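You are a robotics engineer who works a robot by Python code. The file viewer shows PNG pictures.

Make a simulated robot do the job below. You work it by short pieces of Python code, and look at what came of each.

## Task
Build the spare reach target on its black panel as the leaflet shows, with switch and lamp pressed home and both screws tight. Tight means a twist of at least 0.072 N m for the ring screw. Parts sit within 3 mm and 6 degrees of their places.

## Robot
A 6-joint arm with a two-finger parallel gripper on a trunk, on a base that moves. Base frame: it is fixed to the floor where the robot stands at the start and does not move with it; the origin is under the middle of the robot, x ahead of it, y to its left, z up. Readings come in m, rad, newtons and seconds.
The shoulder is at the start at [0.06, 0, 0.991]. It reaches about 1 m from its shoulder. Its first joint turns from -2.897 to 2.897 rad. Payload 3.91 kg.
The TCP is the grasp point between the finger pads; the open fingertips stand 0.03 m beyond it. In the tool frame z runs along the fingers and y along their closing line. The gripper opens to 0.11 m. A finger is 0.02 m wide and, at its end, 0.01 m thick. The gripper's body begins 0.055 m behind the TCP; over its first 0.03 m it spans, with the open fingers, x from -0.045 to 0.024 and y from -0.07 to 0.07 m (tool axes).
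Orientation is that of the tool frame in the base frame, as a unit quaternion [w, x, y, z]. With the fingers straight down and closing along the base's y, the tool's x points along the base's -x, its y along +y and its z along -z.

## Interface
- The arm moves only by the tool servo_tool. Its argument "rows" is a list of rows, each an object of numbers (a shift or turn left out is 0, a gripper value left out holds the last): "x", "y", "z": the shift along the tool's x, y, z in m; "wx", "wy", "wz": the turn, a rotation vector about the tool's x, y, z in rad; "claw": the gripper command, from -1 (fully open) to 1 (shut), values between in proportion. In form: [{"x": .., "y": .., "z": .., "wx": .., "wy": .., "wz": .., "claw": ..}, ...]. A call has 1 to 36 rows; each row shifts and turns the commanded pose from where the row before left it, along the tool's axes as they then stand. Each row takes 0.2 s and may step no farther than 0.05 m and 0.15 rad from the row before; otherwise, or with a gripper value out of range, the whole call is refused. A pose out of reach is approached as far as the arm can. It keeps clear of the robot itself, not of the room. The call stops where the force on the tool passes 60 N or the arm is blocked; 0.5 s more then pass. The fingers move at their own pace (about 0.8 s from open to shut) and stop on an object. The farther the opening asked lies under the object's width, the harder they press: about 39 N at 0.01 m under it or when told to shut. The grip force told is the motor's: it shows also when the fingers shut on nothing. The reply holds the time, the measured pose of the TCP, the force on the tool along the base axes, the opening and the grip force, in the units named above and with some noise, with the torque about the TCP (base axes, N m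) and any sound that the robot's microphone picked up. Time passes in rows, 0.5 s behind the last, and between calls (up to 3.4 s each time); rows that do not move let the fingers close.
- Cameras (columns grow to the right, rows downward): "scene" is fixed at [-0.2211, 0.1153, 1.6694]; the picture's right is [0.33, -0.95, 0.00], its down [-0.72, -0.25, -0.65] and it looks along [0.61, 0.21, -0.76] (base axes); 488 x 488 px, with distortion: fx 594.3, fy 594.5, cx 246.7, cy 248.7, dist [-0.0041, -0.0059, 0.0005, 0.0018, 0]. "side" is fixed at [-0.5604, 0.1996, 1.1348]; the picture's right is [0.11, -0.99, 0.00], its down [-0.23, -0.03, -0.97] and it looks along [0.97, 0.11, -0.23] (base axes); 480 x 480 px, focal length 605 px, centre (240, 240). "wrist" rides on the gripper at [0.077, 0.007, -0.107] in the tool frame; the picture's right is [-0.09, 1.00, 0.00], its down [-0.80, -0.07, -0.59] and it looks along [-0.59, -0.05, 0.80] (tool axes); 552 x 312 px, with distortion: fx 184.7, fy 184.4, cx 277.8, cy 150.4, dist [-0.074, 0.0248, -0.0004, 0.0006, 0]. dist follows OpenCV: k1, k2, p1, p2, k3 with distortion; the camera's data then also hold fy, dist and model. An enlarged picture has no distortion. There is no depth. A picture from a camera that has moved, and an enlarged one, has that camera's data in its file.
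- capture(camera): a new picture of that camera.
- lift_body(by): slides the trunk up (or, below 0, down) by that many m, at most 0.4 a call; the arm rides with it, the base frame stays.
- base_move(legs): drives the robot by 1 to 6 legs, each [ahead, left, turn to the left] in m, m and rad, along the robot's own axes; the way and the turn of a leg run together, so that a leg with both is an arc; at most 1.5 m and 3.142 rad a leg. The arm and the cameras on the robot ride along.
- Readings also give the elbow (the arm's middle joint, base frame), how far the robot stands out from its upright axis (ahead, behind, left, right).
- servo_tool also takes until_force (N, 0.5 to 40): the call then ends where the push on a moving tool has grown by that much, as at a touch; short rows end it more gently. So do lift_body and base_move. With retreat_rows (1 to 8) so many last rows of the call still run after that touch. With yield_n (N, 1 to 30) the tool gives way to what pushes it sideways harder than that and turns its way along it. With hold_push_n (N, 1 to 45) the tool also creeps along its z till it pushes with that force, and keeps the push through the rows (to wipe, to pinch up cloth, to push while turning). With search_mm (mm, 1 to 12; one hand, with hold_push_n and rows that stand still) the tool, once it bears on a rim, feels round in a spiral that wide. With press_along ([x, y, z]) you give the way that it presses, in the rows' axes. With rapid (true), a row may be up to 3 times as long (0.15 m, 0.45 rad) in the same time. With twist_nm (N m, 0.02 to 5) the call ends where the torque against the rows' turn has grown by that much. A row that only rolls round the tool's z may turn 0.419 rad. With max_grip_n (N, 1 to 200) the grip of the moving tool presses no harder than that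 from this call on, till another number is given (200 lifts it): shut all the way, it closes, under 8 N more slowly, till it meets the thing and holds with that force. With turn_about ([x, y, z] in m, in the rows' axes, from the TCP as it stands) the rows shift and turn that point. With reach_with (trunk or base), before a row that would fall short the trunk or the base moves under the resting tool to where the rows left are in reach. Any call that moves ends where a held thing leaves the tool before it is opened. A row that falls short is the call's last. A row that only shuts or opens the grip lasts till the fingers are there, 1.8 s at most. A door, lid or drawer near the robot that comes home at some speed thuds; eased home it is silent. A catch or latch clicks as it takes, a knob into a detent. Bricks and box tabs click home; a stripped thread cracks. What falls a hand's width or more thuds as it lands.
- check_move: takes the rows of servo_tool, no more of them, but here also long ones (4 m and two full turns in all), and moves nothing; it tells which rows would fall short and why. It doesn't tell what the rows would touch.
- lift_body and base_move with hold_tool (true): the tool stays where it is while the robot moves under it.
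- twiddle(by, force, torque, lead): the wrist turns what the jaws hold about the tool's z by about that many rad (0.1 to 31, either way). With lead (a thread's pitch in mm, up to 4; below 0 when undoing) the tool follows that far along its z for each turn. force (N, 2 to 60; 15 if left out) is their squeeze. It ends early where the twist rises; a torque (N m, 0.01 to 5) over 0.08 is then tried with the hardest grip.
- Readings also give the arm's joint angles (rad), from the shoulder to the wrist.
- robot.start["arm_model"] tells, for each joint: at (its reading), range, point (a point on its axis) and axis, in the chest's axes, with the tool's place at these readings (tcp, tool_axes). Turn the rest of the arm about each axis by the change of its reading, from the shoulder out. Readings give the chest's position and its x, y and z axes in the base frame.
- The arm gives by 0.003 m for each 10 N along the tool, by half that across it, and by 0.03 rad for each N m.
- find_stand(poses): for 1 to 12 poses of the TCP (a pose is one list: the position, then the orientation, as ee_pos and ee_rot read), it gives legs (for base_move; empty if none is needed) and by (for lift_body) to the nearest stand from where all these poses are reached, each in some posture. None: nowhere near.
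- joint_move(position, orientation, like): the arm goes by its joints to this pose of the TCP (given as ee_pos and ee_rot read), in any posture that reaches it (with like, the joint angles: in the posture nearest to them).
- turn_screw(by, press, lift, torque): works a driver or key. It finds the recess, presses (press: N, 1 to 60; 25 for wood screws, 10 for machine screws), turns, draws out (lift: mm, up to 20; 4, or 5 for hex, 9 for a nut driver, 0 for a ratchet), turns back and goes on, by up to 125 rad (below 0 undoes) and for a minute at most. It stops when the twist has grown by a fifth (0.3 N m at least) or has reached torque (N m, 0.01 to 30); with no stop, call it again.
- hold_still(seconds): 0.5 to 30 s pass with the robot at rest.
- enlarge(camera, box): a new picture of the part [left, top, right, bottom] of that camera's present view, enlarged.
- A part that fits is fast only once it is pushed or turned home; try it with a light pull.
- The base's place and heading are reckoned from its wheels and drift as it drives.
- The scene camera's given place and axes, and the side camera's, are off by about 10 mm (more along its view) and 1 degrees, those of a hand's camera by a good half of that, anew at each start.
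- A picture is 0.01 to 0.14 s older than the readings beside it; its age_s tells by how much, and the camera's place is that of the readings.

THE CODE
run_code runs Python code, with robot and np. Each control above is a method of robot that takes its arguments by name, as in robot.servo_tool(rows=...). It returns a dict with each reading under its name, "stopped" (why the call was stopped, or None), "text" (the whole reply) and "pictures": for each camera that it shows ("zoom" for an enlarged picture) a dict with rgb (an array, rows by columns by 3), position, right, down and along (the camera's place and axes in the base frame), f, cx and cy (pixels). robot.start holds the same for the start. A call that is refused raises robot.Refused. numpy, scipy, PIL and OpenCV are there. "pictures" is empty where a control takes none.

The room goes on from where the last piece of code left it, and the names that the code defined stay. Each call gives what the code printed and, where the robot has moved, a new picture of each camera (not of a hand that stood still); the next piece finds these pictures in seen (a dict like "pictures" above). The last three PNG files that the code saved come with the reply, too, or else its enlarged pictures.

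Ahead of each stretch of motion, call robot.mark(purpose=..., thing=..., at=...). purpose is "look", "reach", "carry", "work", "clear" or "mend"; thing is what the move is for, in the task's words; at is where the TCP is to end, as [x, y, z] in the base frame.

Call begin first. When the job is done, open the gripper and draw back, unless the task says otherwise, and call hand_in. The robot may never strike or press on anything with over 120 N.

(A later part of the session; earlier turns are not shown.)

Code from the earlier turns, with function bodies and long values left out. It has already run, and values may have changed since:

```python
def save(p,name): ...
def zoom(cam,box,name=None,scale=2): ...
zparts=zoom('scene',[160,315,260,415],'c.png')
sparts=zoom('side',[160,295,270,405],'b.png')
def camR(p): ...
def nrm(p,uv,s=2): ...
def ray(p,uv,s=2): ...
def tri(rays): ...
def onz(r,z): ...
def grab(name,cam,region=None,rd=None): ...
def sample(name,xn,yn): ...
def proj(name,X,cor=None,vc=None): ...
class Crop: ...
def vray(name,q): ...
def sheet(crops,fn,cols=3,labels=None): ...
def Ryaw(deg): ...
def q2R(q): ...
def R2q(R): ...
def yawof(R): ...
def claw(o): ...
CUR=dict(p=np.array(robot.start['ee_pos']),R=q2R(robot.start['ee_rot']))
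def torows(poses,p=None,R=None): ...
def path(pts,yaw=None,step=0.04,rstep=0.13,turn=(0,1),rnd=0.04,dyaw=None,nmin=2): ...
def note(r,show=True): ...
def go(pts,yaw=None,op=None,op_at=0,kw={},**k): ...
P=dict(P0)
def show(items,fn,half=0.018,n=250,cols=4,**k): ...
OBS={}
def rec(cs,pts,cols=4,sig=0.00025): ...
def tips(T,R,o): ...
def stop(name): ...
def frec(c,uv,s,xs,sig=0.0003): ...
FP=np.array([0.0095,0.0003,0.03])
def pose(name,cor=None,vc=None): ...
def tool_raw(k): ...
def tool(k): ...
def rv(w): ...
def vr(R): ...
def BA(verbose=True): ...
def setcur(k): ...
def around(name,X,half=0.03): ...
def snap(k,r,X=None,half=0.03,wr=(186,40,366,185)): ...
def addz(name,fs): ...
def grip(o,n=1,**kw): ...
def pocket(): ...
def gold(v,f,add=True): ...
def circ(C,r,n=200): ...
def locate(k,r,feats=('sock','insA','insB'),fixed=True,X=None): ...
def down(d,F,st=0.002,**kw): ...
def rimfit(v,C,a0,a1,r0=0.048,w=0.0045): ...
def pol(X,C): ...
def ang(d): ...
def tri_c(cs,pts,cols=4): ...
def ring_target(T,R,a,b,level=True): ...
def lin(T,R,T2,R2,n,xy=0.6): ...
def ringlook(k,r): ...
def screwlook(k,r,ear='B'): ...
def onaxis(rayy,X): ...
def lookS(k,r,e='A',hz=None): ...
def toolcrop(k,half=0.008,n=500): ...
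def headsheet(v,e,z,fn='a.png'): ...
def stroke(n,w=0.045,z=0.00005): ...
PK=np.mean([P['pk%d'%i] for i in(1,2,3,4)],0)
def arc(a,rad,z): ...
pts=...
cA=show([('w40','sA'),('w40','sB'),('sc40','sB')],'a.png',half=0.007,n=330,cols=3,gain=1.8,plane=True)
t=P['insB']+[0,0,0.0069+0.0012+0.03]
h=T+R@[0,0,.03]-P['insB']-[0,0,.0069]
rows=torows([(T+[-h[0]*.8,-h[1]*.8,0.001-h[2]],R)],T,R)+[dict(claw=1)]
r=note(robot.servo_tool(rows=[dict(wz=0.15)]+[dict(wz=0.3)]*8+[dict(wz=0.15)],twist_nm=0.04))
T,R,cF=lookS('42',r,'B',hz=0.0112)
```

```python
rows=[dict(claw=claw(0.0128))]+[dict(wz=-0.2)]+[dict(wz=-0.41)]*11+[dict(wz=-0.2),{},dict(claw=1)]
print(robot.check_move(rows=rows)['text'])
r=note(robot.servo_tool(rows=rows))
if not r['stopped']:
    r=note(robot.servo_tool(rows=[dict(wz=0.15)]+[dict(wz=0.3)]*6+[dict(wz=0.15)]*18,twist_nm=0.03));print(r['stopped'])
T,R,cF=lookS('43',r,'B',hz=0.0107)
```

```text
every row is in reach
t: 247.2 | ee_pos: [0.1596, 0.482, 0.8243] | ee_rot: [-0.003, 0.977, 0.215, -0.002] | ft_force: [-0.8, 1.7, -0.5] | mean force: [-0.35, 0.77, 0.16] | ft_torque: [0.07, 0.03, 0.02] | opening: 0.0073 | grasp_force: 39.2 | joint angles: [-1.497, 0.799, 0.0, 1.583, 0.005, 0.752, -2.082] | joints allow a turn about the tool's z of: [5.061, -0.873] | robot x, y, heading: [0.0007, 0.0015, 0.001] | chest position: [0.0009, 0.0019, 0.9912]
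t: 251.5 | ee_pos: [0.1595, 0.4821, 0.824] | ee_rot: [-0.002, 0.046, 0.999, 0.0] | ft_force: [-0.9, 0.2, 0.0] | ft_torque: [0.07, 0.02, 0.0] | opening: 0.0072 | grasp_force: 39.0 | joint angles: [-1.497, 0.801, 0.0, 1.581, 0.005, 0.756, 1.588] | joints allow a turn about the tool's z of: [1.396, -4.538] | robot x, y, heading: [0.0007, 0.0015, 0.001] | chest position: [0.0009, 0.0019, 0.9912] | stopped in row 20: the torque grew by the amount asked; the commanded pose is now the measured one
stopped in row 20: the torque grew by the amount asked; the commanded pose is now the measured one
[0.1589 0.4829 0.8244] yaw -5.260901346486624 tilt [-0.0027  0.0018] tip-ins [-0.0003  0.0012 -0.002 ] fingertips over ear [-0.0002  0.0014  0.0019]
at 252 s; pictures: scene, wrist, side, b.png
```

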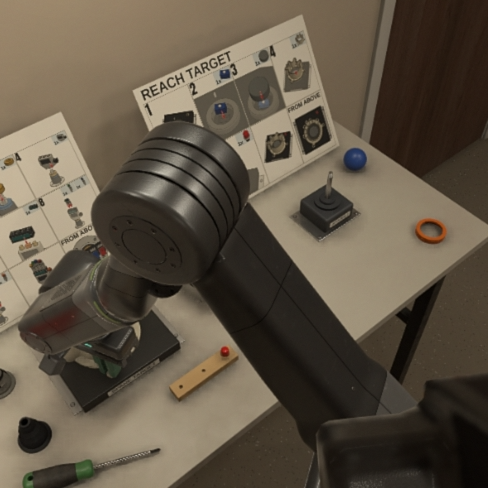

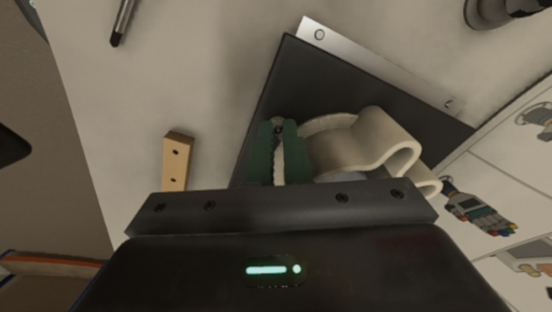

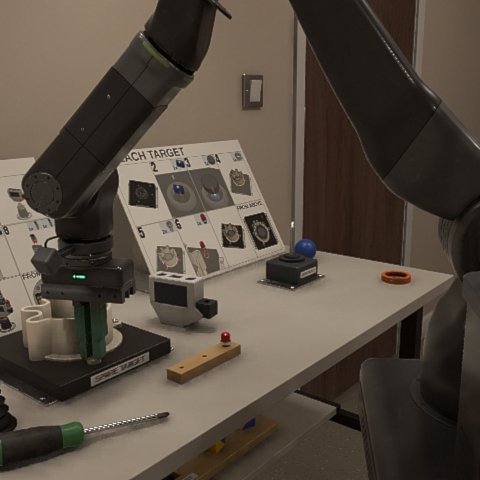

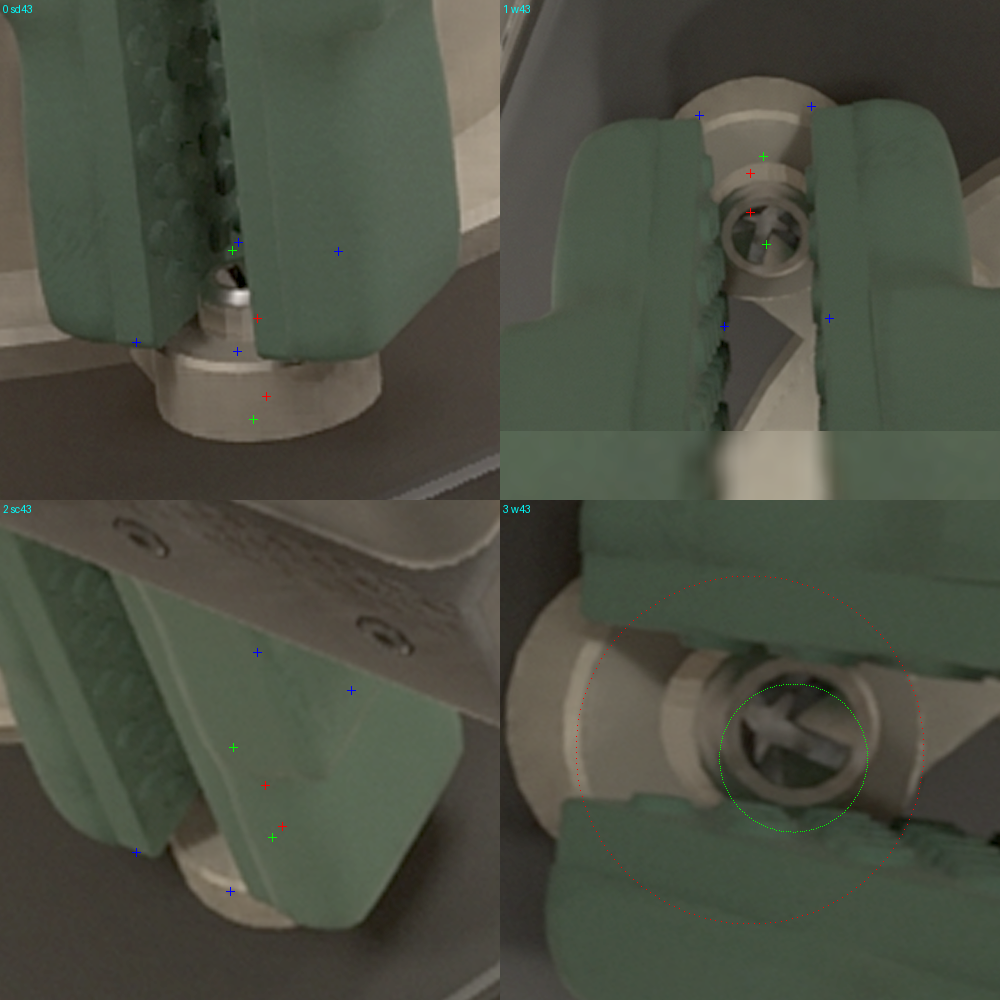

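```python
r=note(robot.servo_tool(rows=[dict(wz=0.1,z=0.0003)]+[dict(wz=0.1)]*11,twist_nm=0.11));print(r['stopped'])
T,R,cF=lookS('44',r,'B',hz=0.0107)
sheet([Crop(v,P['insB']+[0,0,.0107],0.006,330,True,gain=1.8) for v in('w42','w43','w44')],'a.png',3)
```

```text
t: 253.2 | ee_pos: [0.1596, 0.4821, 0.824] | ee_rot: [-0.001, 0.197, 0.98, -0.001] | ft_force: [-0.2, -0.1, 0.8] | ft_torque: [-0.03, 0.01, 0.02] | opening: 0.0072 | grasp_force: 39.4 | joint angles: [-1.499, 0.801, 0.0, 1.581, 0.003, 0.757, 1.894] | joints allow a turn about the tool's z of: [1.047, -4.887] | robot x, y, heading: [0.0007, 0.0015, 0.001] | chest position: [0.0009, 0.0019, 0.9911] | stopped in row 4: the torque grew by the amount asked; the commanded pose is now the measured one
stopped in row 4: the torque grew by the amount asked; the commanded pose is now the measured one
[0.1592 0.4816 0.8239] yaw -22.791514470173247 tilt [ 0.0002 -0.0005] tip-ins [-0.     -0.0001 -0.0024] fingertips over ear [0.0002 0.     0.0014]
at 253 s; pictures: scene, wrist, side, b.png, a.png
```

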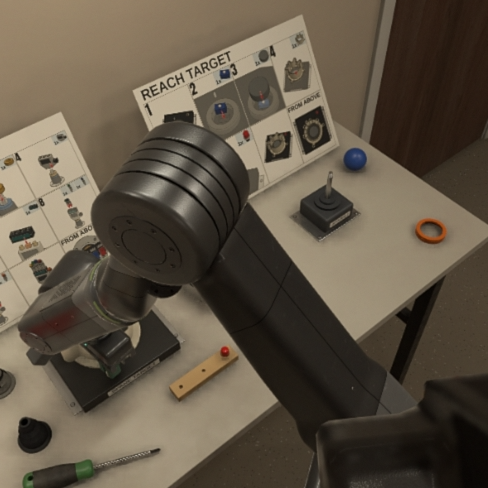

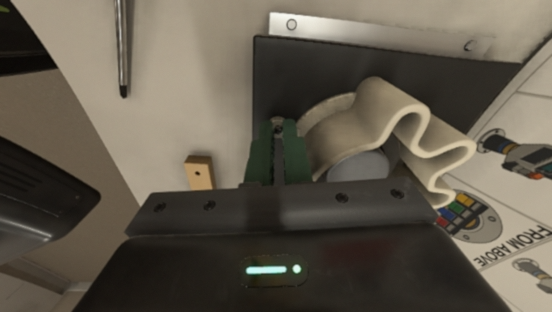

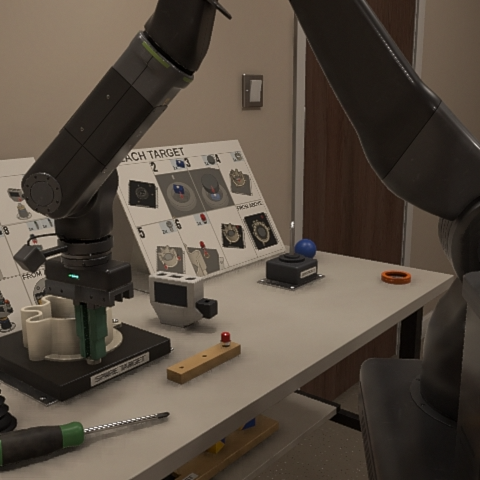

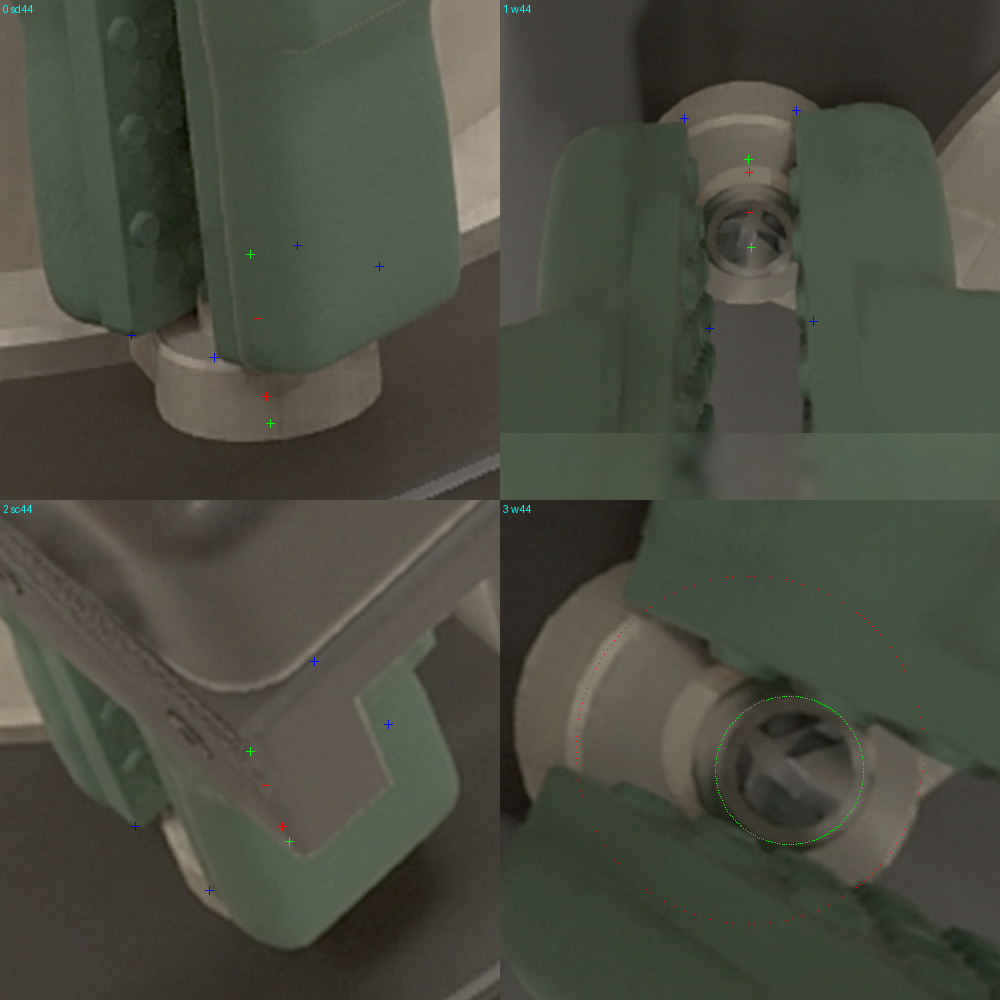

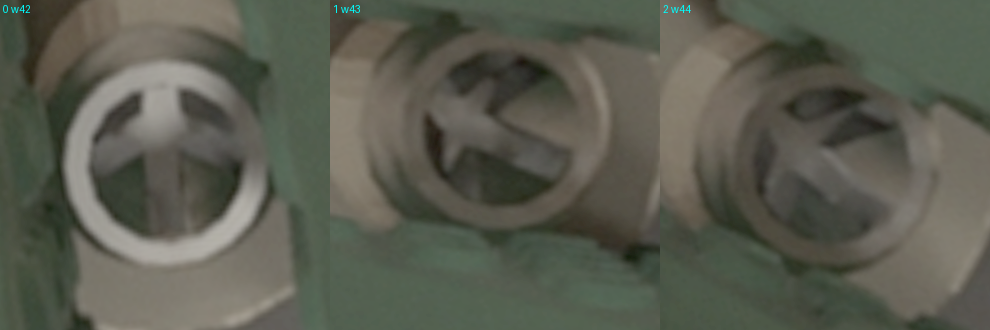

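```python
r=note(robot.servo_tool(rows=[dict(wz=0.07)]*8,twist_nm=0.10));print(r['stopped'])
grab('w45','wrist',(232,105,324,157),r)
L0=tri([vray('sc0',nrm(zparts,(632,335))),vray('sd0',nrm(sparts,(572,330)))])[0];print(L0)
sheet([Crop(v,P['insB']+[0,0,.0107],0.006,330,True,gain=1.8) for v in('w43','w44','w45')],'a.png',3)
L=np.array([0.2532,0.3165,0.795])
def lampdots(c,L,ax=np.array([0,0,-1.])): return c.dots(circ(L+ax*.003,.0069)).dots(circ(L+ax*.0122,.008)).dots(circ(L+ax*.0158,.008),(0,0,255))
sheet([lampdots(Crop(v,L-[0,0,.009],0.016,330,gain=1.2),L) for v in('sd0','sc0','w1','w19','w26','w27')],'b.png',3)
```

```text
t: 254.1 | ee_pos: [0.1597, 0.4821, 0.8241] | ee_rot: [0.0, 0.217, 0.976, -0.001] | ft_force: [0.4, 0.2, 0.4] | ft_torque: [0.05, 0.04, -0.03] | opening: 0.0072 | grasp_force: 39.3 | joint angles: [-1.499, 0.803, 0.0, 1.58, 0.003, 0.759, 1.934] | joints allow a turn about the tool's z of: [1.047, -4.887] | robot x, y, heading: [0.0007, 0.0015, 0.001] | chest position: [0.0009, 0.0019, 0.9912] | stopped in row 2: the torque grew by the amount asked; the commanded pose is now the measured one
stopped in row 2: the torque grew by the amount asked; the commanded pose is now the measured one
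[0.2527 0.3164 0.7957]
at 254 s; pictures: scene, wrist, side, a.png, b.png
```

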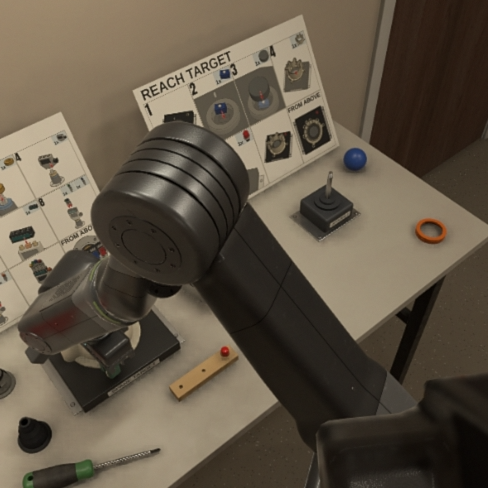

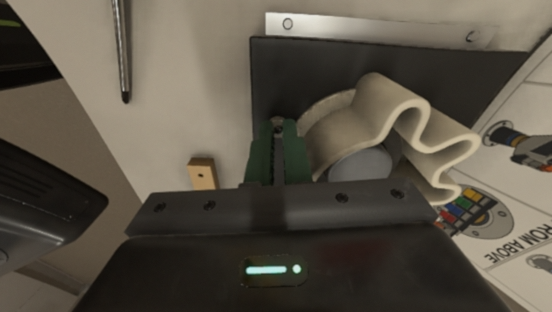

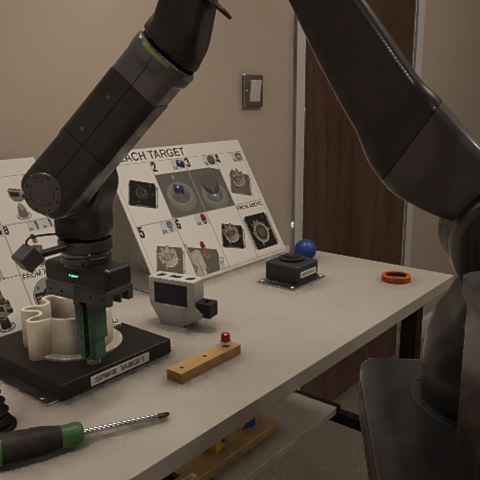

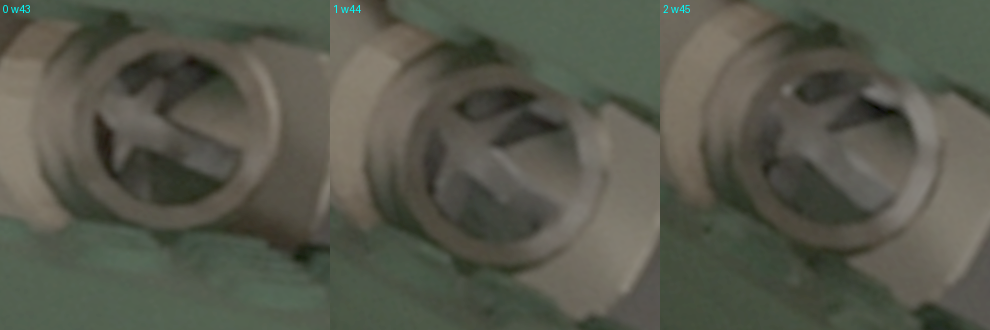

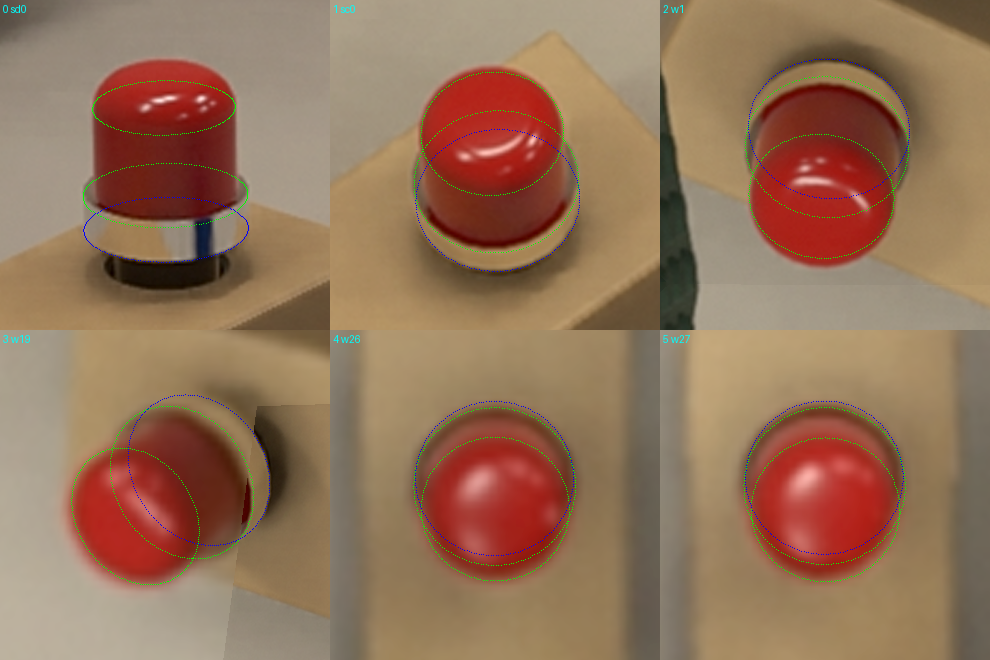

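```python
T,R=tool('44');R=q2R(r['ee_rot'])
robot.mark(purpose='clear',thing='first ring screw',at=[float(T[0]),float(T[1]),0.85])
r=grip(0.015)
CUR.update(p=T.copy(),R=R.copy())
robot.mark(purpose='reach',thing='lamp',at=[float(L[0]),float(L[1]),0.814])
r=go([[T[0]-0.002,T[1]-0.002,0.866],[L[0],L[1],0.866],[L[0],L[1],0.834]],60,op=0.032,op_at=6,turn=(.15,.95),rnd=0.025,step=0.03,rstep=0.148)
snap('46',r,wr=(232,98,324,150))
T,R=tool('46');print(T)
cF=[lampdots(Crop(v,L,0.028,500,gain=1.4),L).cross(tips(T,R,r['opening']+2*FP[1]),(255,0,0)) for v in ('sd46','w46','sc46')];sheet(cF,'b.png',2)
```

```text
t: 254.8 | ee_pos: [0.1584, 0.482, 0.8235] | ee_rot: [0.0, 0.217, 0.976, -0.002] | ft_force: [-1.7, -1.9, 0.1] | mean force: [-0.83, -1.04, -0.62] | ft_torque: [0.01, -0.04, -0.02] | opening: 0.0149 | grasp_force: 0.1 | joint angles: [-1.499, 0.801, 0.0, 1.58, 0.002, 0.761, 1.936] | joints allow a turn about the tool's z of: [1.047, -4.887] | robot x, y, heading: [0.0007, 0.0014, 0.001] | chest position: [0.0007, 0.0016, 0.9912]
t: 258.1 | ee_pos: [0.2531, 0.3159, 0.8317] | ee_rot: [-0.003, -0.498, 0.867, -0.001] | ft_force: [-0.3, -0.1, 0.2] | ft_torque: [0.0, 0.0, 0.0] | opening: 0.0323 | grasp_force: 0.0 | joint angles: [-1.196, 0.625, 0.0, 1.943, 0.007, 0.579, 0.147] | joints allow a turn about the tool's z of: [2.793, -3.142] | robot x, y, heading: [0.0007, 0.0015, 0.001] | chest position: [0.0013, 0.0013, 0.9912]
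rows 15 cmd [0.2532 0.3165 0.834 ] err mm [-0.1 -0.6 -2.3] rot err [-0.0047  0.0042 -0.0044]
[0.253  0.3158 0.8326]
at 258 s; pictures: scene, wrist, side, b.png
```

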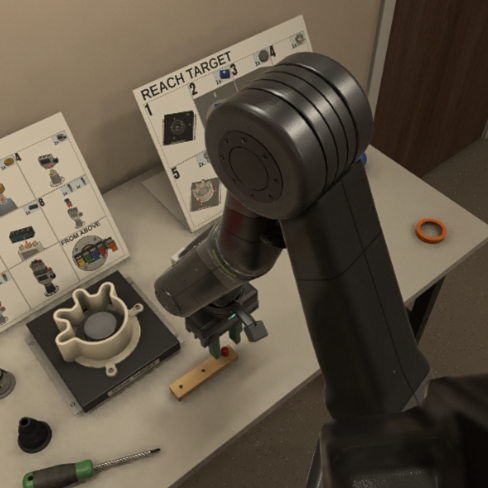

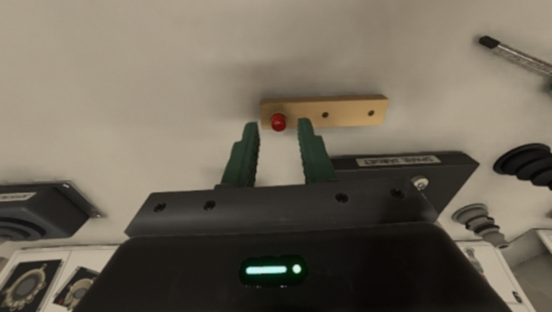

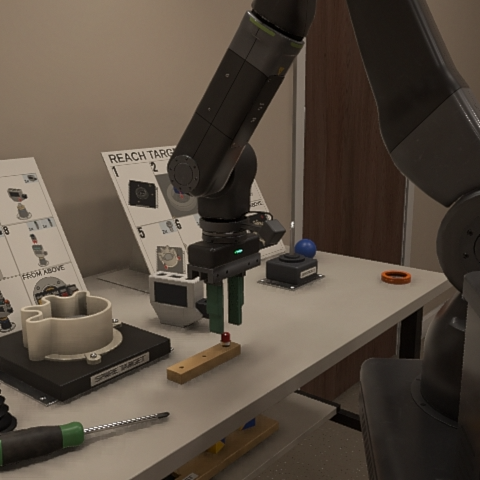

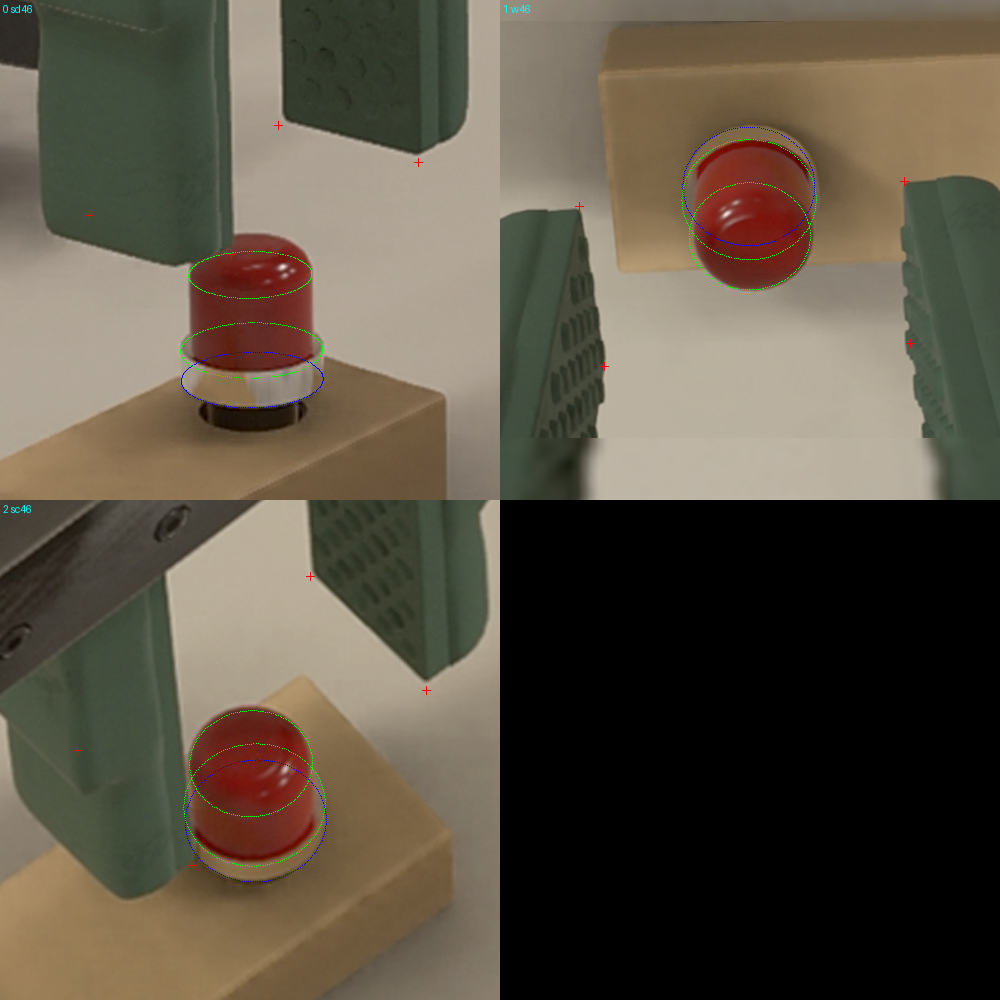

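```python
frec(cF[0],(417,154),-1,1,.0002);frec(cF[0],(283,120),-1,-1,.0003);frec(cF[2],(426,182),-1,1,.0002);BA(False);T,R=tool('46');print(T,R[:2,2])
Rn=rv(0.6*np.cross(R[:,2],[0,0,-1]))@R
r=note(robot.servo_tool(rows=lin(T,R,np.array([L[0],L[1],0.8145]),Rn,5),until_force=3))
snap('47',r,wr=(232,105,324,157))
T,R=tool('47');print(T)
cF=[lampdots(Crop(v,L-[0,0,.006],0.028,500,gain=1.4),L).cross(tips(T,R,r['opening']+2*FP[1]),(255,0,0)) for v in ('sd47','w47','sc47')];sheet(cF,'b.png',2)
```

```text
[0.2533 0.3158 0.8333] [-0.0053 -0.004 ]
t: 259.5 | ee_pos: [0.2541, 0.3158, 0.8151] | ee_rot: [0.002, -0.498, 0.867, 0.002] | ft_force: [0.1, -0.3, -0.8] | ft_torque: [0.03, -0.06, 0.0] | opening: 0.0323 | grasp_force: 0.1 | joint angles: [-1.196, 0.672, 0.0, 1.953, 0.003, 0.51, 0.15] | joints allow a turn about the tool's z of: [2.793, -3.142] | robot x, y, heading: [0.0007, 0.0015, 0.001] | chest position: [0.0013, 0.0013, 0.9912]
[0.2536 0.3158 0.8148]
at 260 s; pictures: scene, wrist, side, b.png
```

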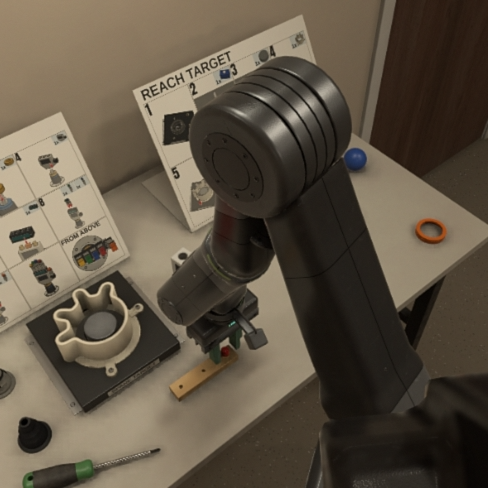

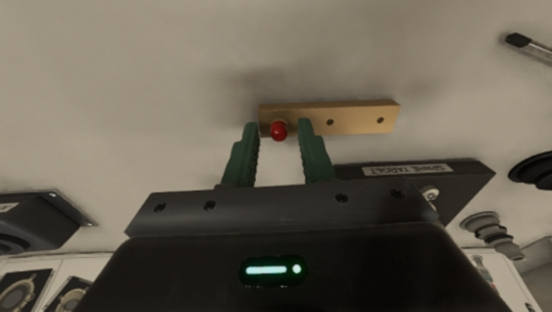

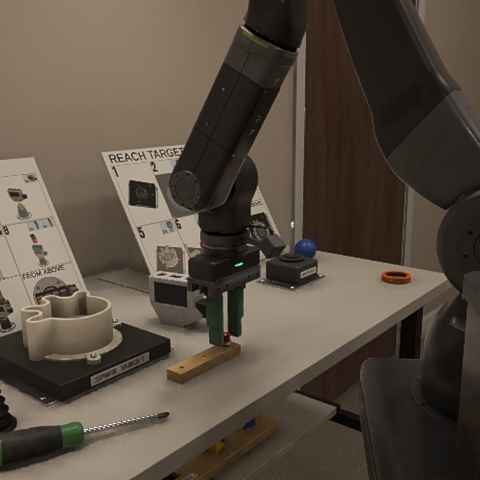

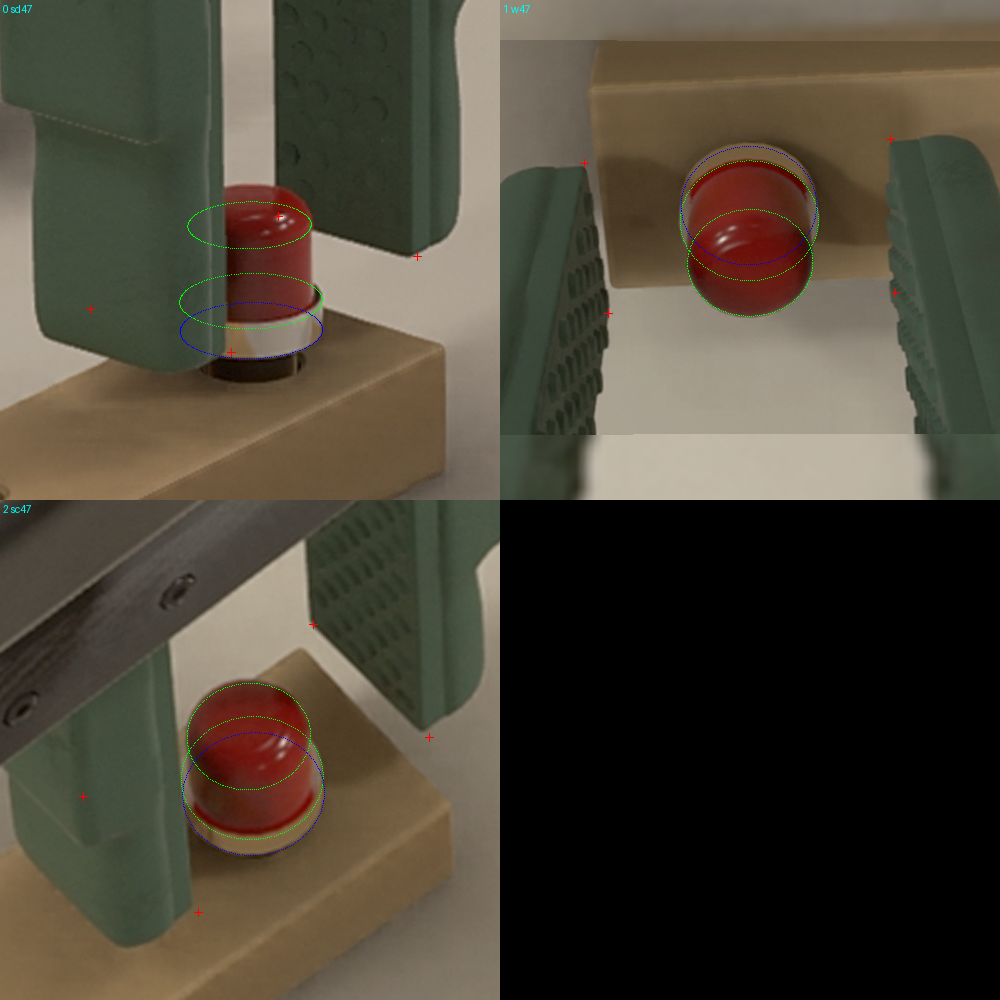

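```python
frec(cF[0],(411,257),-1,1,.0002);frec(cF[2],(424,232),-1,1,.0002);BA(False);T,R=tool('47');HL=R.T@(L-T);print(HL);HL[1]=0
r=grip(0,max_grip_n=32)
if 0.010<r['opening']<0.017:
    K=P['sock'].copy();tgt=K-Ryaw(100)@HL;tgt[2]=0.843
    setcur('47')
    robot.mark(purpose='carry',thing='lamp',at=[float(tgt[0]),float(tgt[1]),0.821])
    r=go([[T[0],T[1],0.905],[tgt[0]+0.004,tgt[1],0.908],tgt],100,turn=(.15,.8),rnd=0.03,step=0.035)
def lamplook(k,r):
    snap(k,r,X=K+[0,0,.015],wr=(232,85,324,160));addz('w'+k,['sA','pb1','pb2'])
    T,R=tool(k);Lh=T+R@HL;print(T,R[:2,2],'lamp top - socket',Lh-K)
    cA=show([('w'+k,f) for f in ['sA','pb1','pb2','sock']],'a.png',half=0.0125,gain=1.5,plane=True)
    cF=[lampdots(Crop(v+k,K+[0,0,.018],0.028,500,gain=1.8),Lh).dots(circ(K,.0091),(255,0,0)).cross(tips(T,R,r['opening']+2*FP[1]),(255,0,0)) for v in ('sd','w','sc')];sheet(cF,'b.png',2)
    return T,R,cA,cF
T,R,cA,cF=lamplook('48',r)
```

```text
[0.0002 0.0006 0.0198]
t: 261.3 | ee_pos: [0.2542, 0.3159, 0.815] | ee_rot: [0.0, -0.498, 0.867, 0.002] | ft_force: [-0.6, 0.2, 1.0] | mean force: [-0.3, 0.24, 0.25] | ft_torque: [0.04, 0.02, -0.01] | opening: 0.0117 | grasp_force: 30.0 | joint angles: [-1.196, 0.674, 0.0, 1.95, 0.003, 0.515, 0.148] | joints allow a turn about the tool's z of: [2.793, -3.142] | robot x, y, heading: [0.0007, 0.0015, 0.001] | chest position: [0.0012, 0.0013, 0.9912]
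t: 264.6 | ee_pos: [0.3146, 0.5688, 0.8409] | ee_rot: [0.004, 0.766, -0.643, 0.003] | ft_force: [0.0, -0.5, -0.3] | ft_torque: [0.01, 0.01, 0.03] | opening: 0.0117 | grasp_force: 30.0 | joint angles: [-1.253, 0.986, 0.0, 1.107, -0.002, 1.054, -0.492] | joints allow a turn about the tool's z of: [3.491, -2.443] | robot x, y, heading: [0.0007, 0.0015, 0.001] | chest position: [0.0011, 0.002, 0.9898]
rows 14 cmd [0.3156 0.5677 0.843 ] err mm [-0.9817  1.0664 -2.1   ] rot err [-0.01    0.0005 -0.0004]
[0.3147 0.5684 0.8411] [-0.0008 -0.006 ] lamp top - socket [-0.0009  0.0006  0.0358]
at 265 s; pictures: scene, wrist, side, a.png, b.png
```

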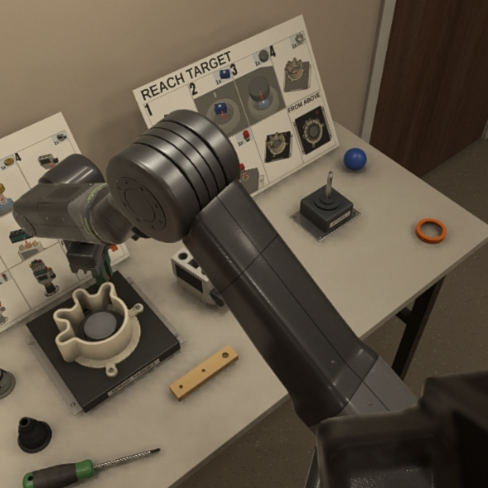

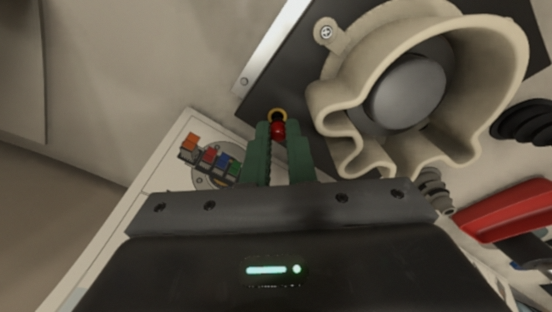

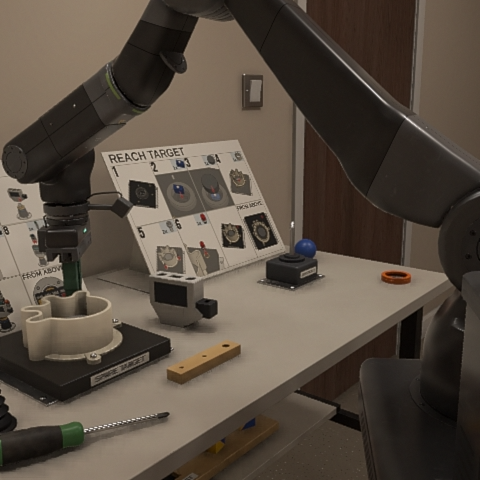

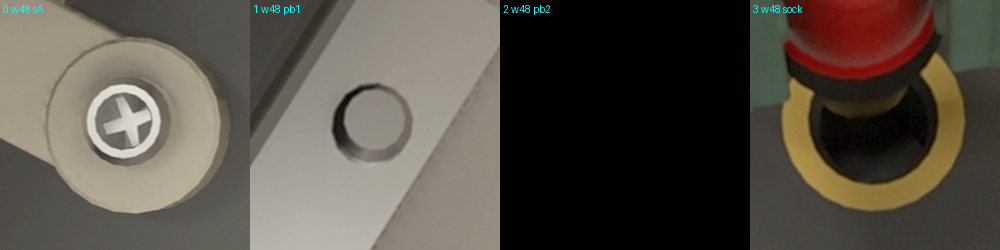

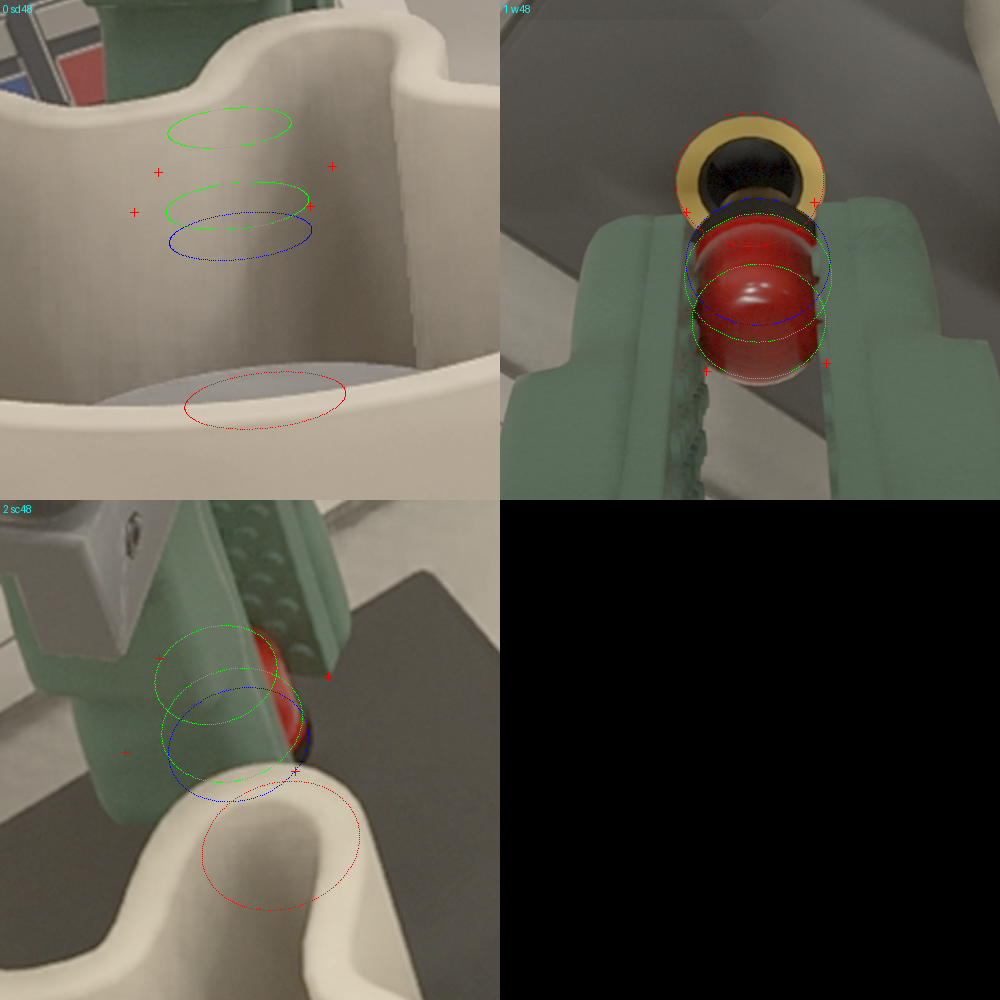

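```python
rec(cA,{0:(123.5,121,.4),1:(375.5,120,.5),3:(873,119.5,.4)});frec(cF[2],(328,177),-1,1,.0002);BA(False);T,R=tool('48');K=P['sock'].copy()
HN2=tool('47')[1].T@[0,0,-1];HB2=HL+HN2*0.025
b=T+R@HB2;print('stem bottom - socket',b-K,R@HN2)
Rn=rv(0.6*np.cross(R@HN2,[0,0,-1]))@R
r=note(robot.servo_tool(rows=lin(T,R,K+[0,0,0.003]-Rn@HB2,Rn,3,xy=.67),until_force=3))
T,R,cA,cF=lamplook('49',r)
```

```text
stem bottom - socket [-0.0008 -0.0001  0.0105] [ 0.0025 -0.012  -0.9999]
t: 265.8 | ee_pos: [0.3152, 0.5673, 0.8343] | ee_rot: [0.001, 0.766, -0.643, -0.002] | ft_force: [-0.4, 0.7, 0.8] | ft_torque: [0.0, -0.03, 0.01] | opening: 0.0117 | grasp_force: 29.3 | joint angles: [-1.251, 0.993, 0.0, 1.112, 0.005, 1.037, -0.497] | joints allow a turn about the tool's z of: [3.491, -2.443] | robot x, y, heading: [0.0007, 0.0015, 0.001] | chest position: [0.0011, 0.002, 0.9898]
[0.3146 0.5672 0.8348] [-0.0027  0.0006] lamp top - socket [-0.001  -0.0005  0.0295]
at 266 s; pictures: scene, wrist, side, a.png, b.png
```

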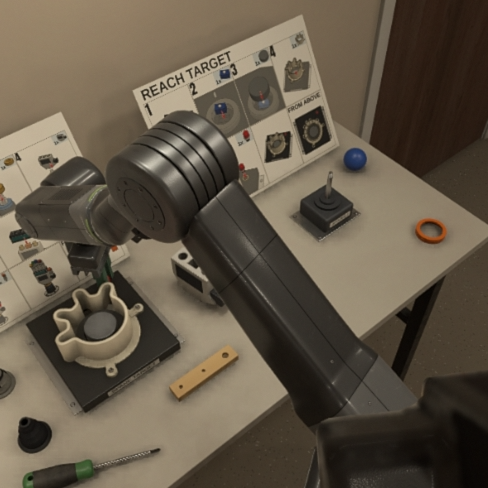

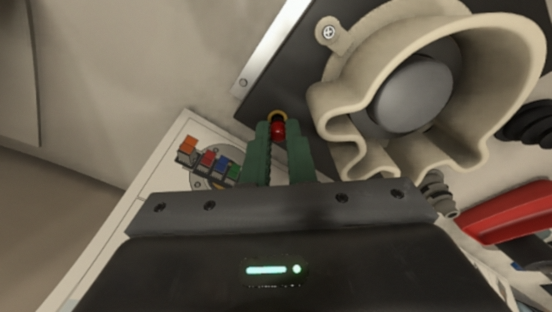

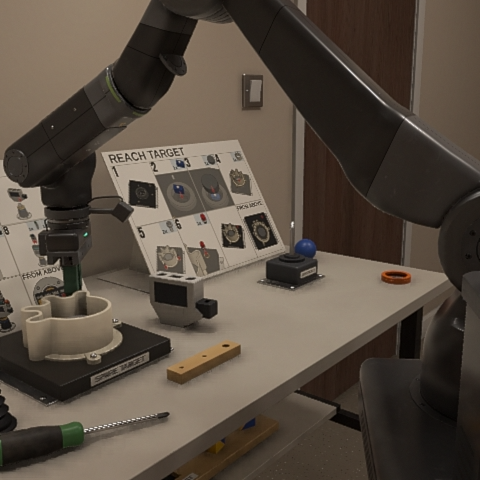

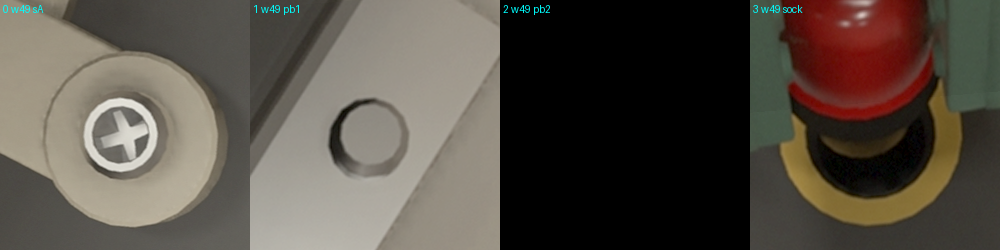

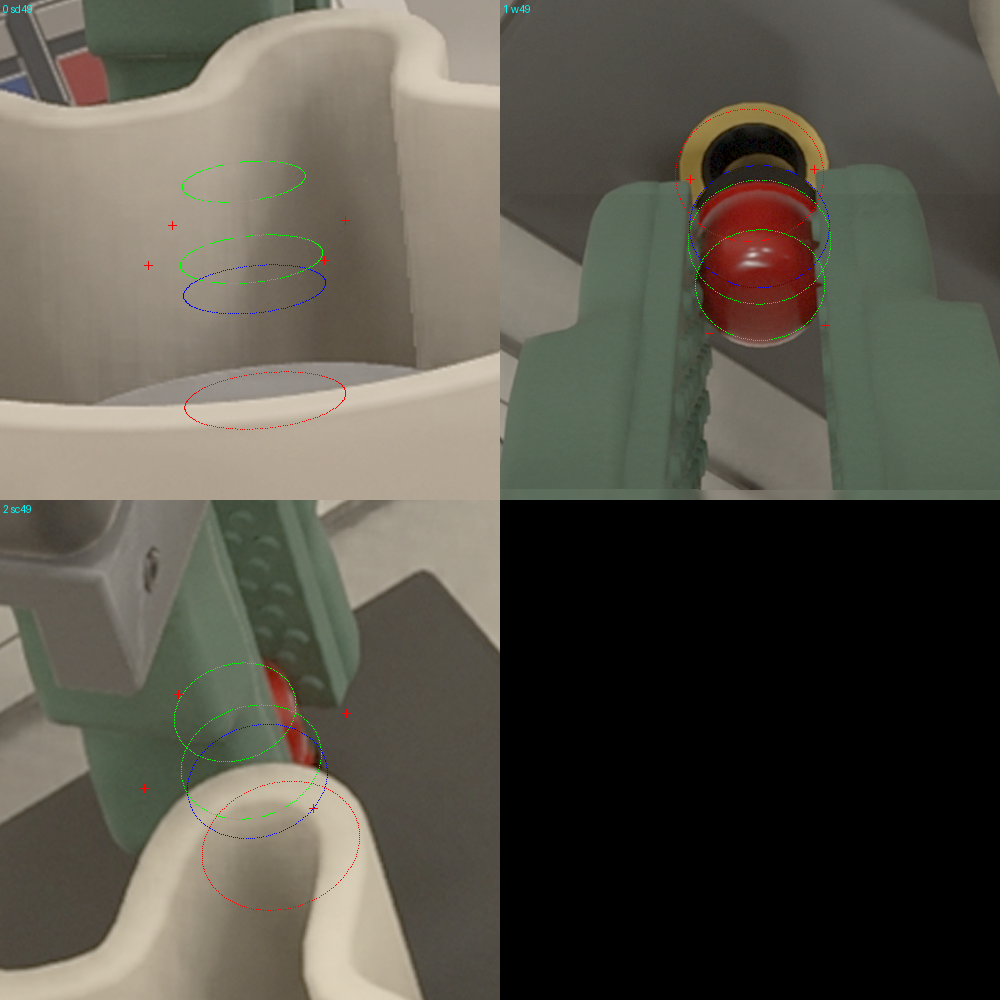

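```python
rec(cA,{0:(120.5,135,.4),1:(372,135,.5),3:(870,134,.4)});frec(cF[2],(337,208),-1,1,.0002);BA(False);T,R=tool('49');K=P['sock'].copy()
b=T+R@HB2;print('stem bottom - socket',b-K,R@HN2)
d=(K-b)*[.8,.8,0];gap=(T+R@HL-K)[2]-0.0158;print('collar gap',gap)
robot.mark(purpose='work',thing='lamp',at=[float(K[0]),float(K[1]),0.821])
zs=np.r_[0.001,np.linspace(0.003,gap+0.008,11)]
r=note(robot.servo_tool(rows=torows([(T+d-[0,0,z],R) for z in zs],T,R),until_force=22))
T,R,cA,cF=lamplook('50',r)
```

```text
stem bottom - socket [-0.0006  0.0003  0.0045] [ 0.0003 -0.0042 -1.    ]
collar gap 0.013684107864016005
t: 268.5 | ee_pos: [0.3142, 0.5677, 0.8209] | ee_rot: [-0.003, 0.767, -0.642, -0.001] | ft_force: [-1.9, -3.7, 20.1] | ft_torque: [-0.14, 0.08, -0.02] | opening: 0.0117 | grasp_force: 29.7 | joint angles: [-1.251, 1.016, 0.0, 1.115, 0.002, 1.004, -0.496] | joints allow a turn about the tool's z of: [3.491, -2.443] | robot x, y, heading: [0.0007, 0.0014, 0.001] | chest position: [0.0001, -0.0003, 0.992] | heard: snap
[0.3147 0.5672 0.8209] [0.002  0.0054] lamp top - socket [-0.0008 -0.0004  0.0156]
at 269 s; pictures: scene, wrist, side, a.png, b.png
```

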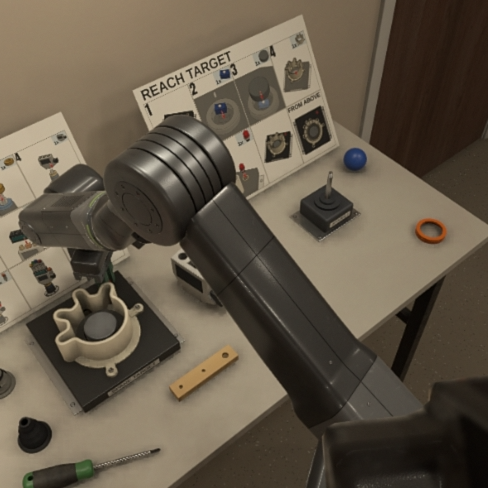

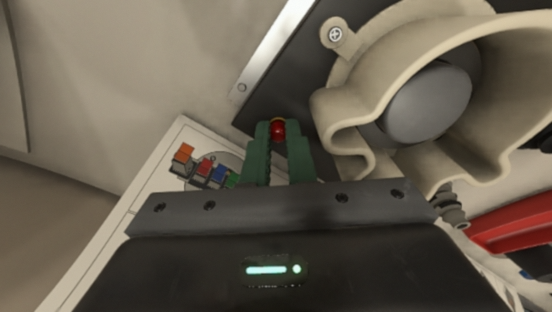

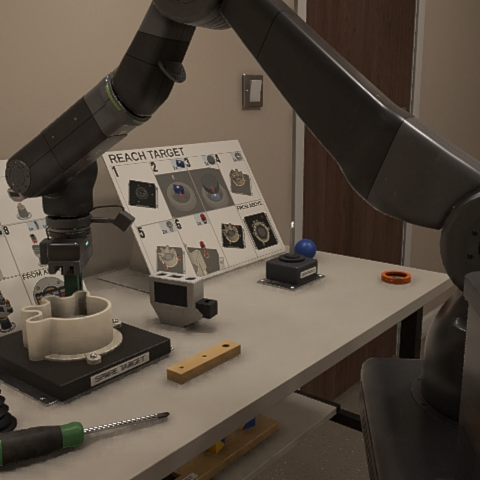

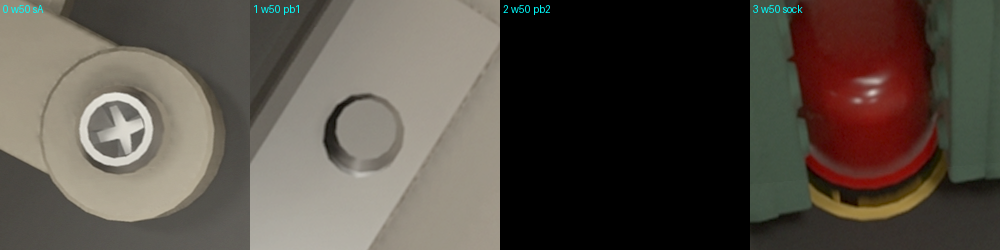

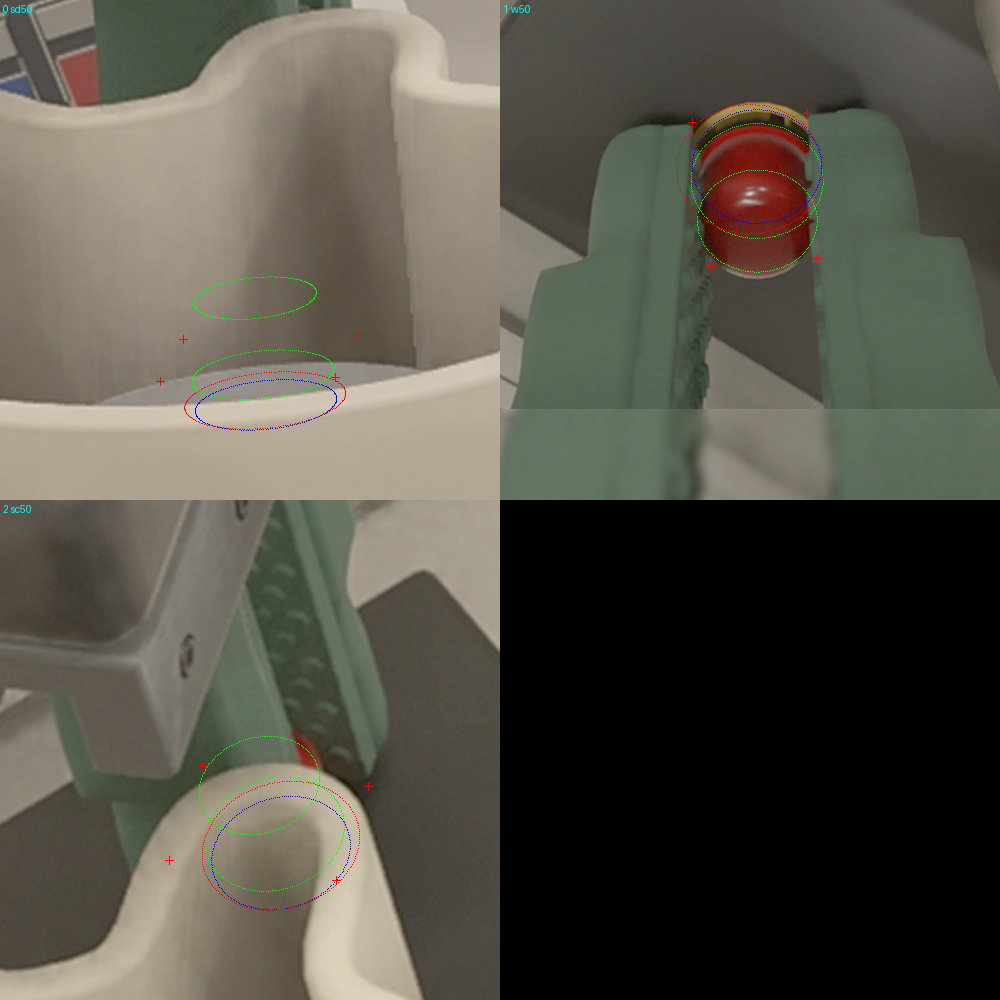

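```python
r=note(robot.servo_tool(rows=[dict(z=-0.004),dict(z=-0.0035),dict(z=-0.0017),{},{}]))
T,R,cA,cF=lamplook('51',r)
```

```text
t: 269.6 | ee_pos: [0.3143, 0.5677, 0.821] | ee_rot: [0.0, 0.766, -0.643, -0.001] | ft_force: [-1.0, -1.6, -3.4] | mean force: [-1.42, -1.62, -1.85] | ft_torque: [-0.06, 0.06, -0.02] | opening: 0.0117 | grasp_force: 29.4 | joint angles: [-1.251, 1.012, 0.0, 1.119, 0.003, 1.005, -0.497] | joints allow a turn about the tool's z of: [3.491, -2.443] | robot x, y, heading: [0.0007, 0.0015, 0.001] | chest position: [0.0001, 0.003, 0.9898]
[0.315  0.5676 0.821 ] [-0.0013  0.0038] lamp top - socket [-0.0006 -0.      0.0157]
at 270 s; pictures: scene, wrist, side, a.png, b.png
```

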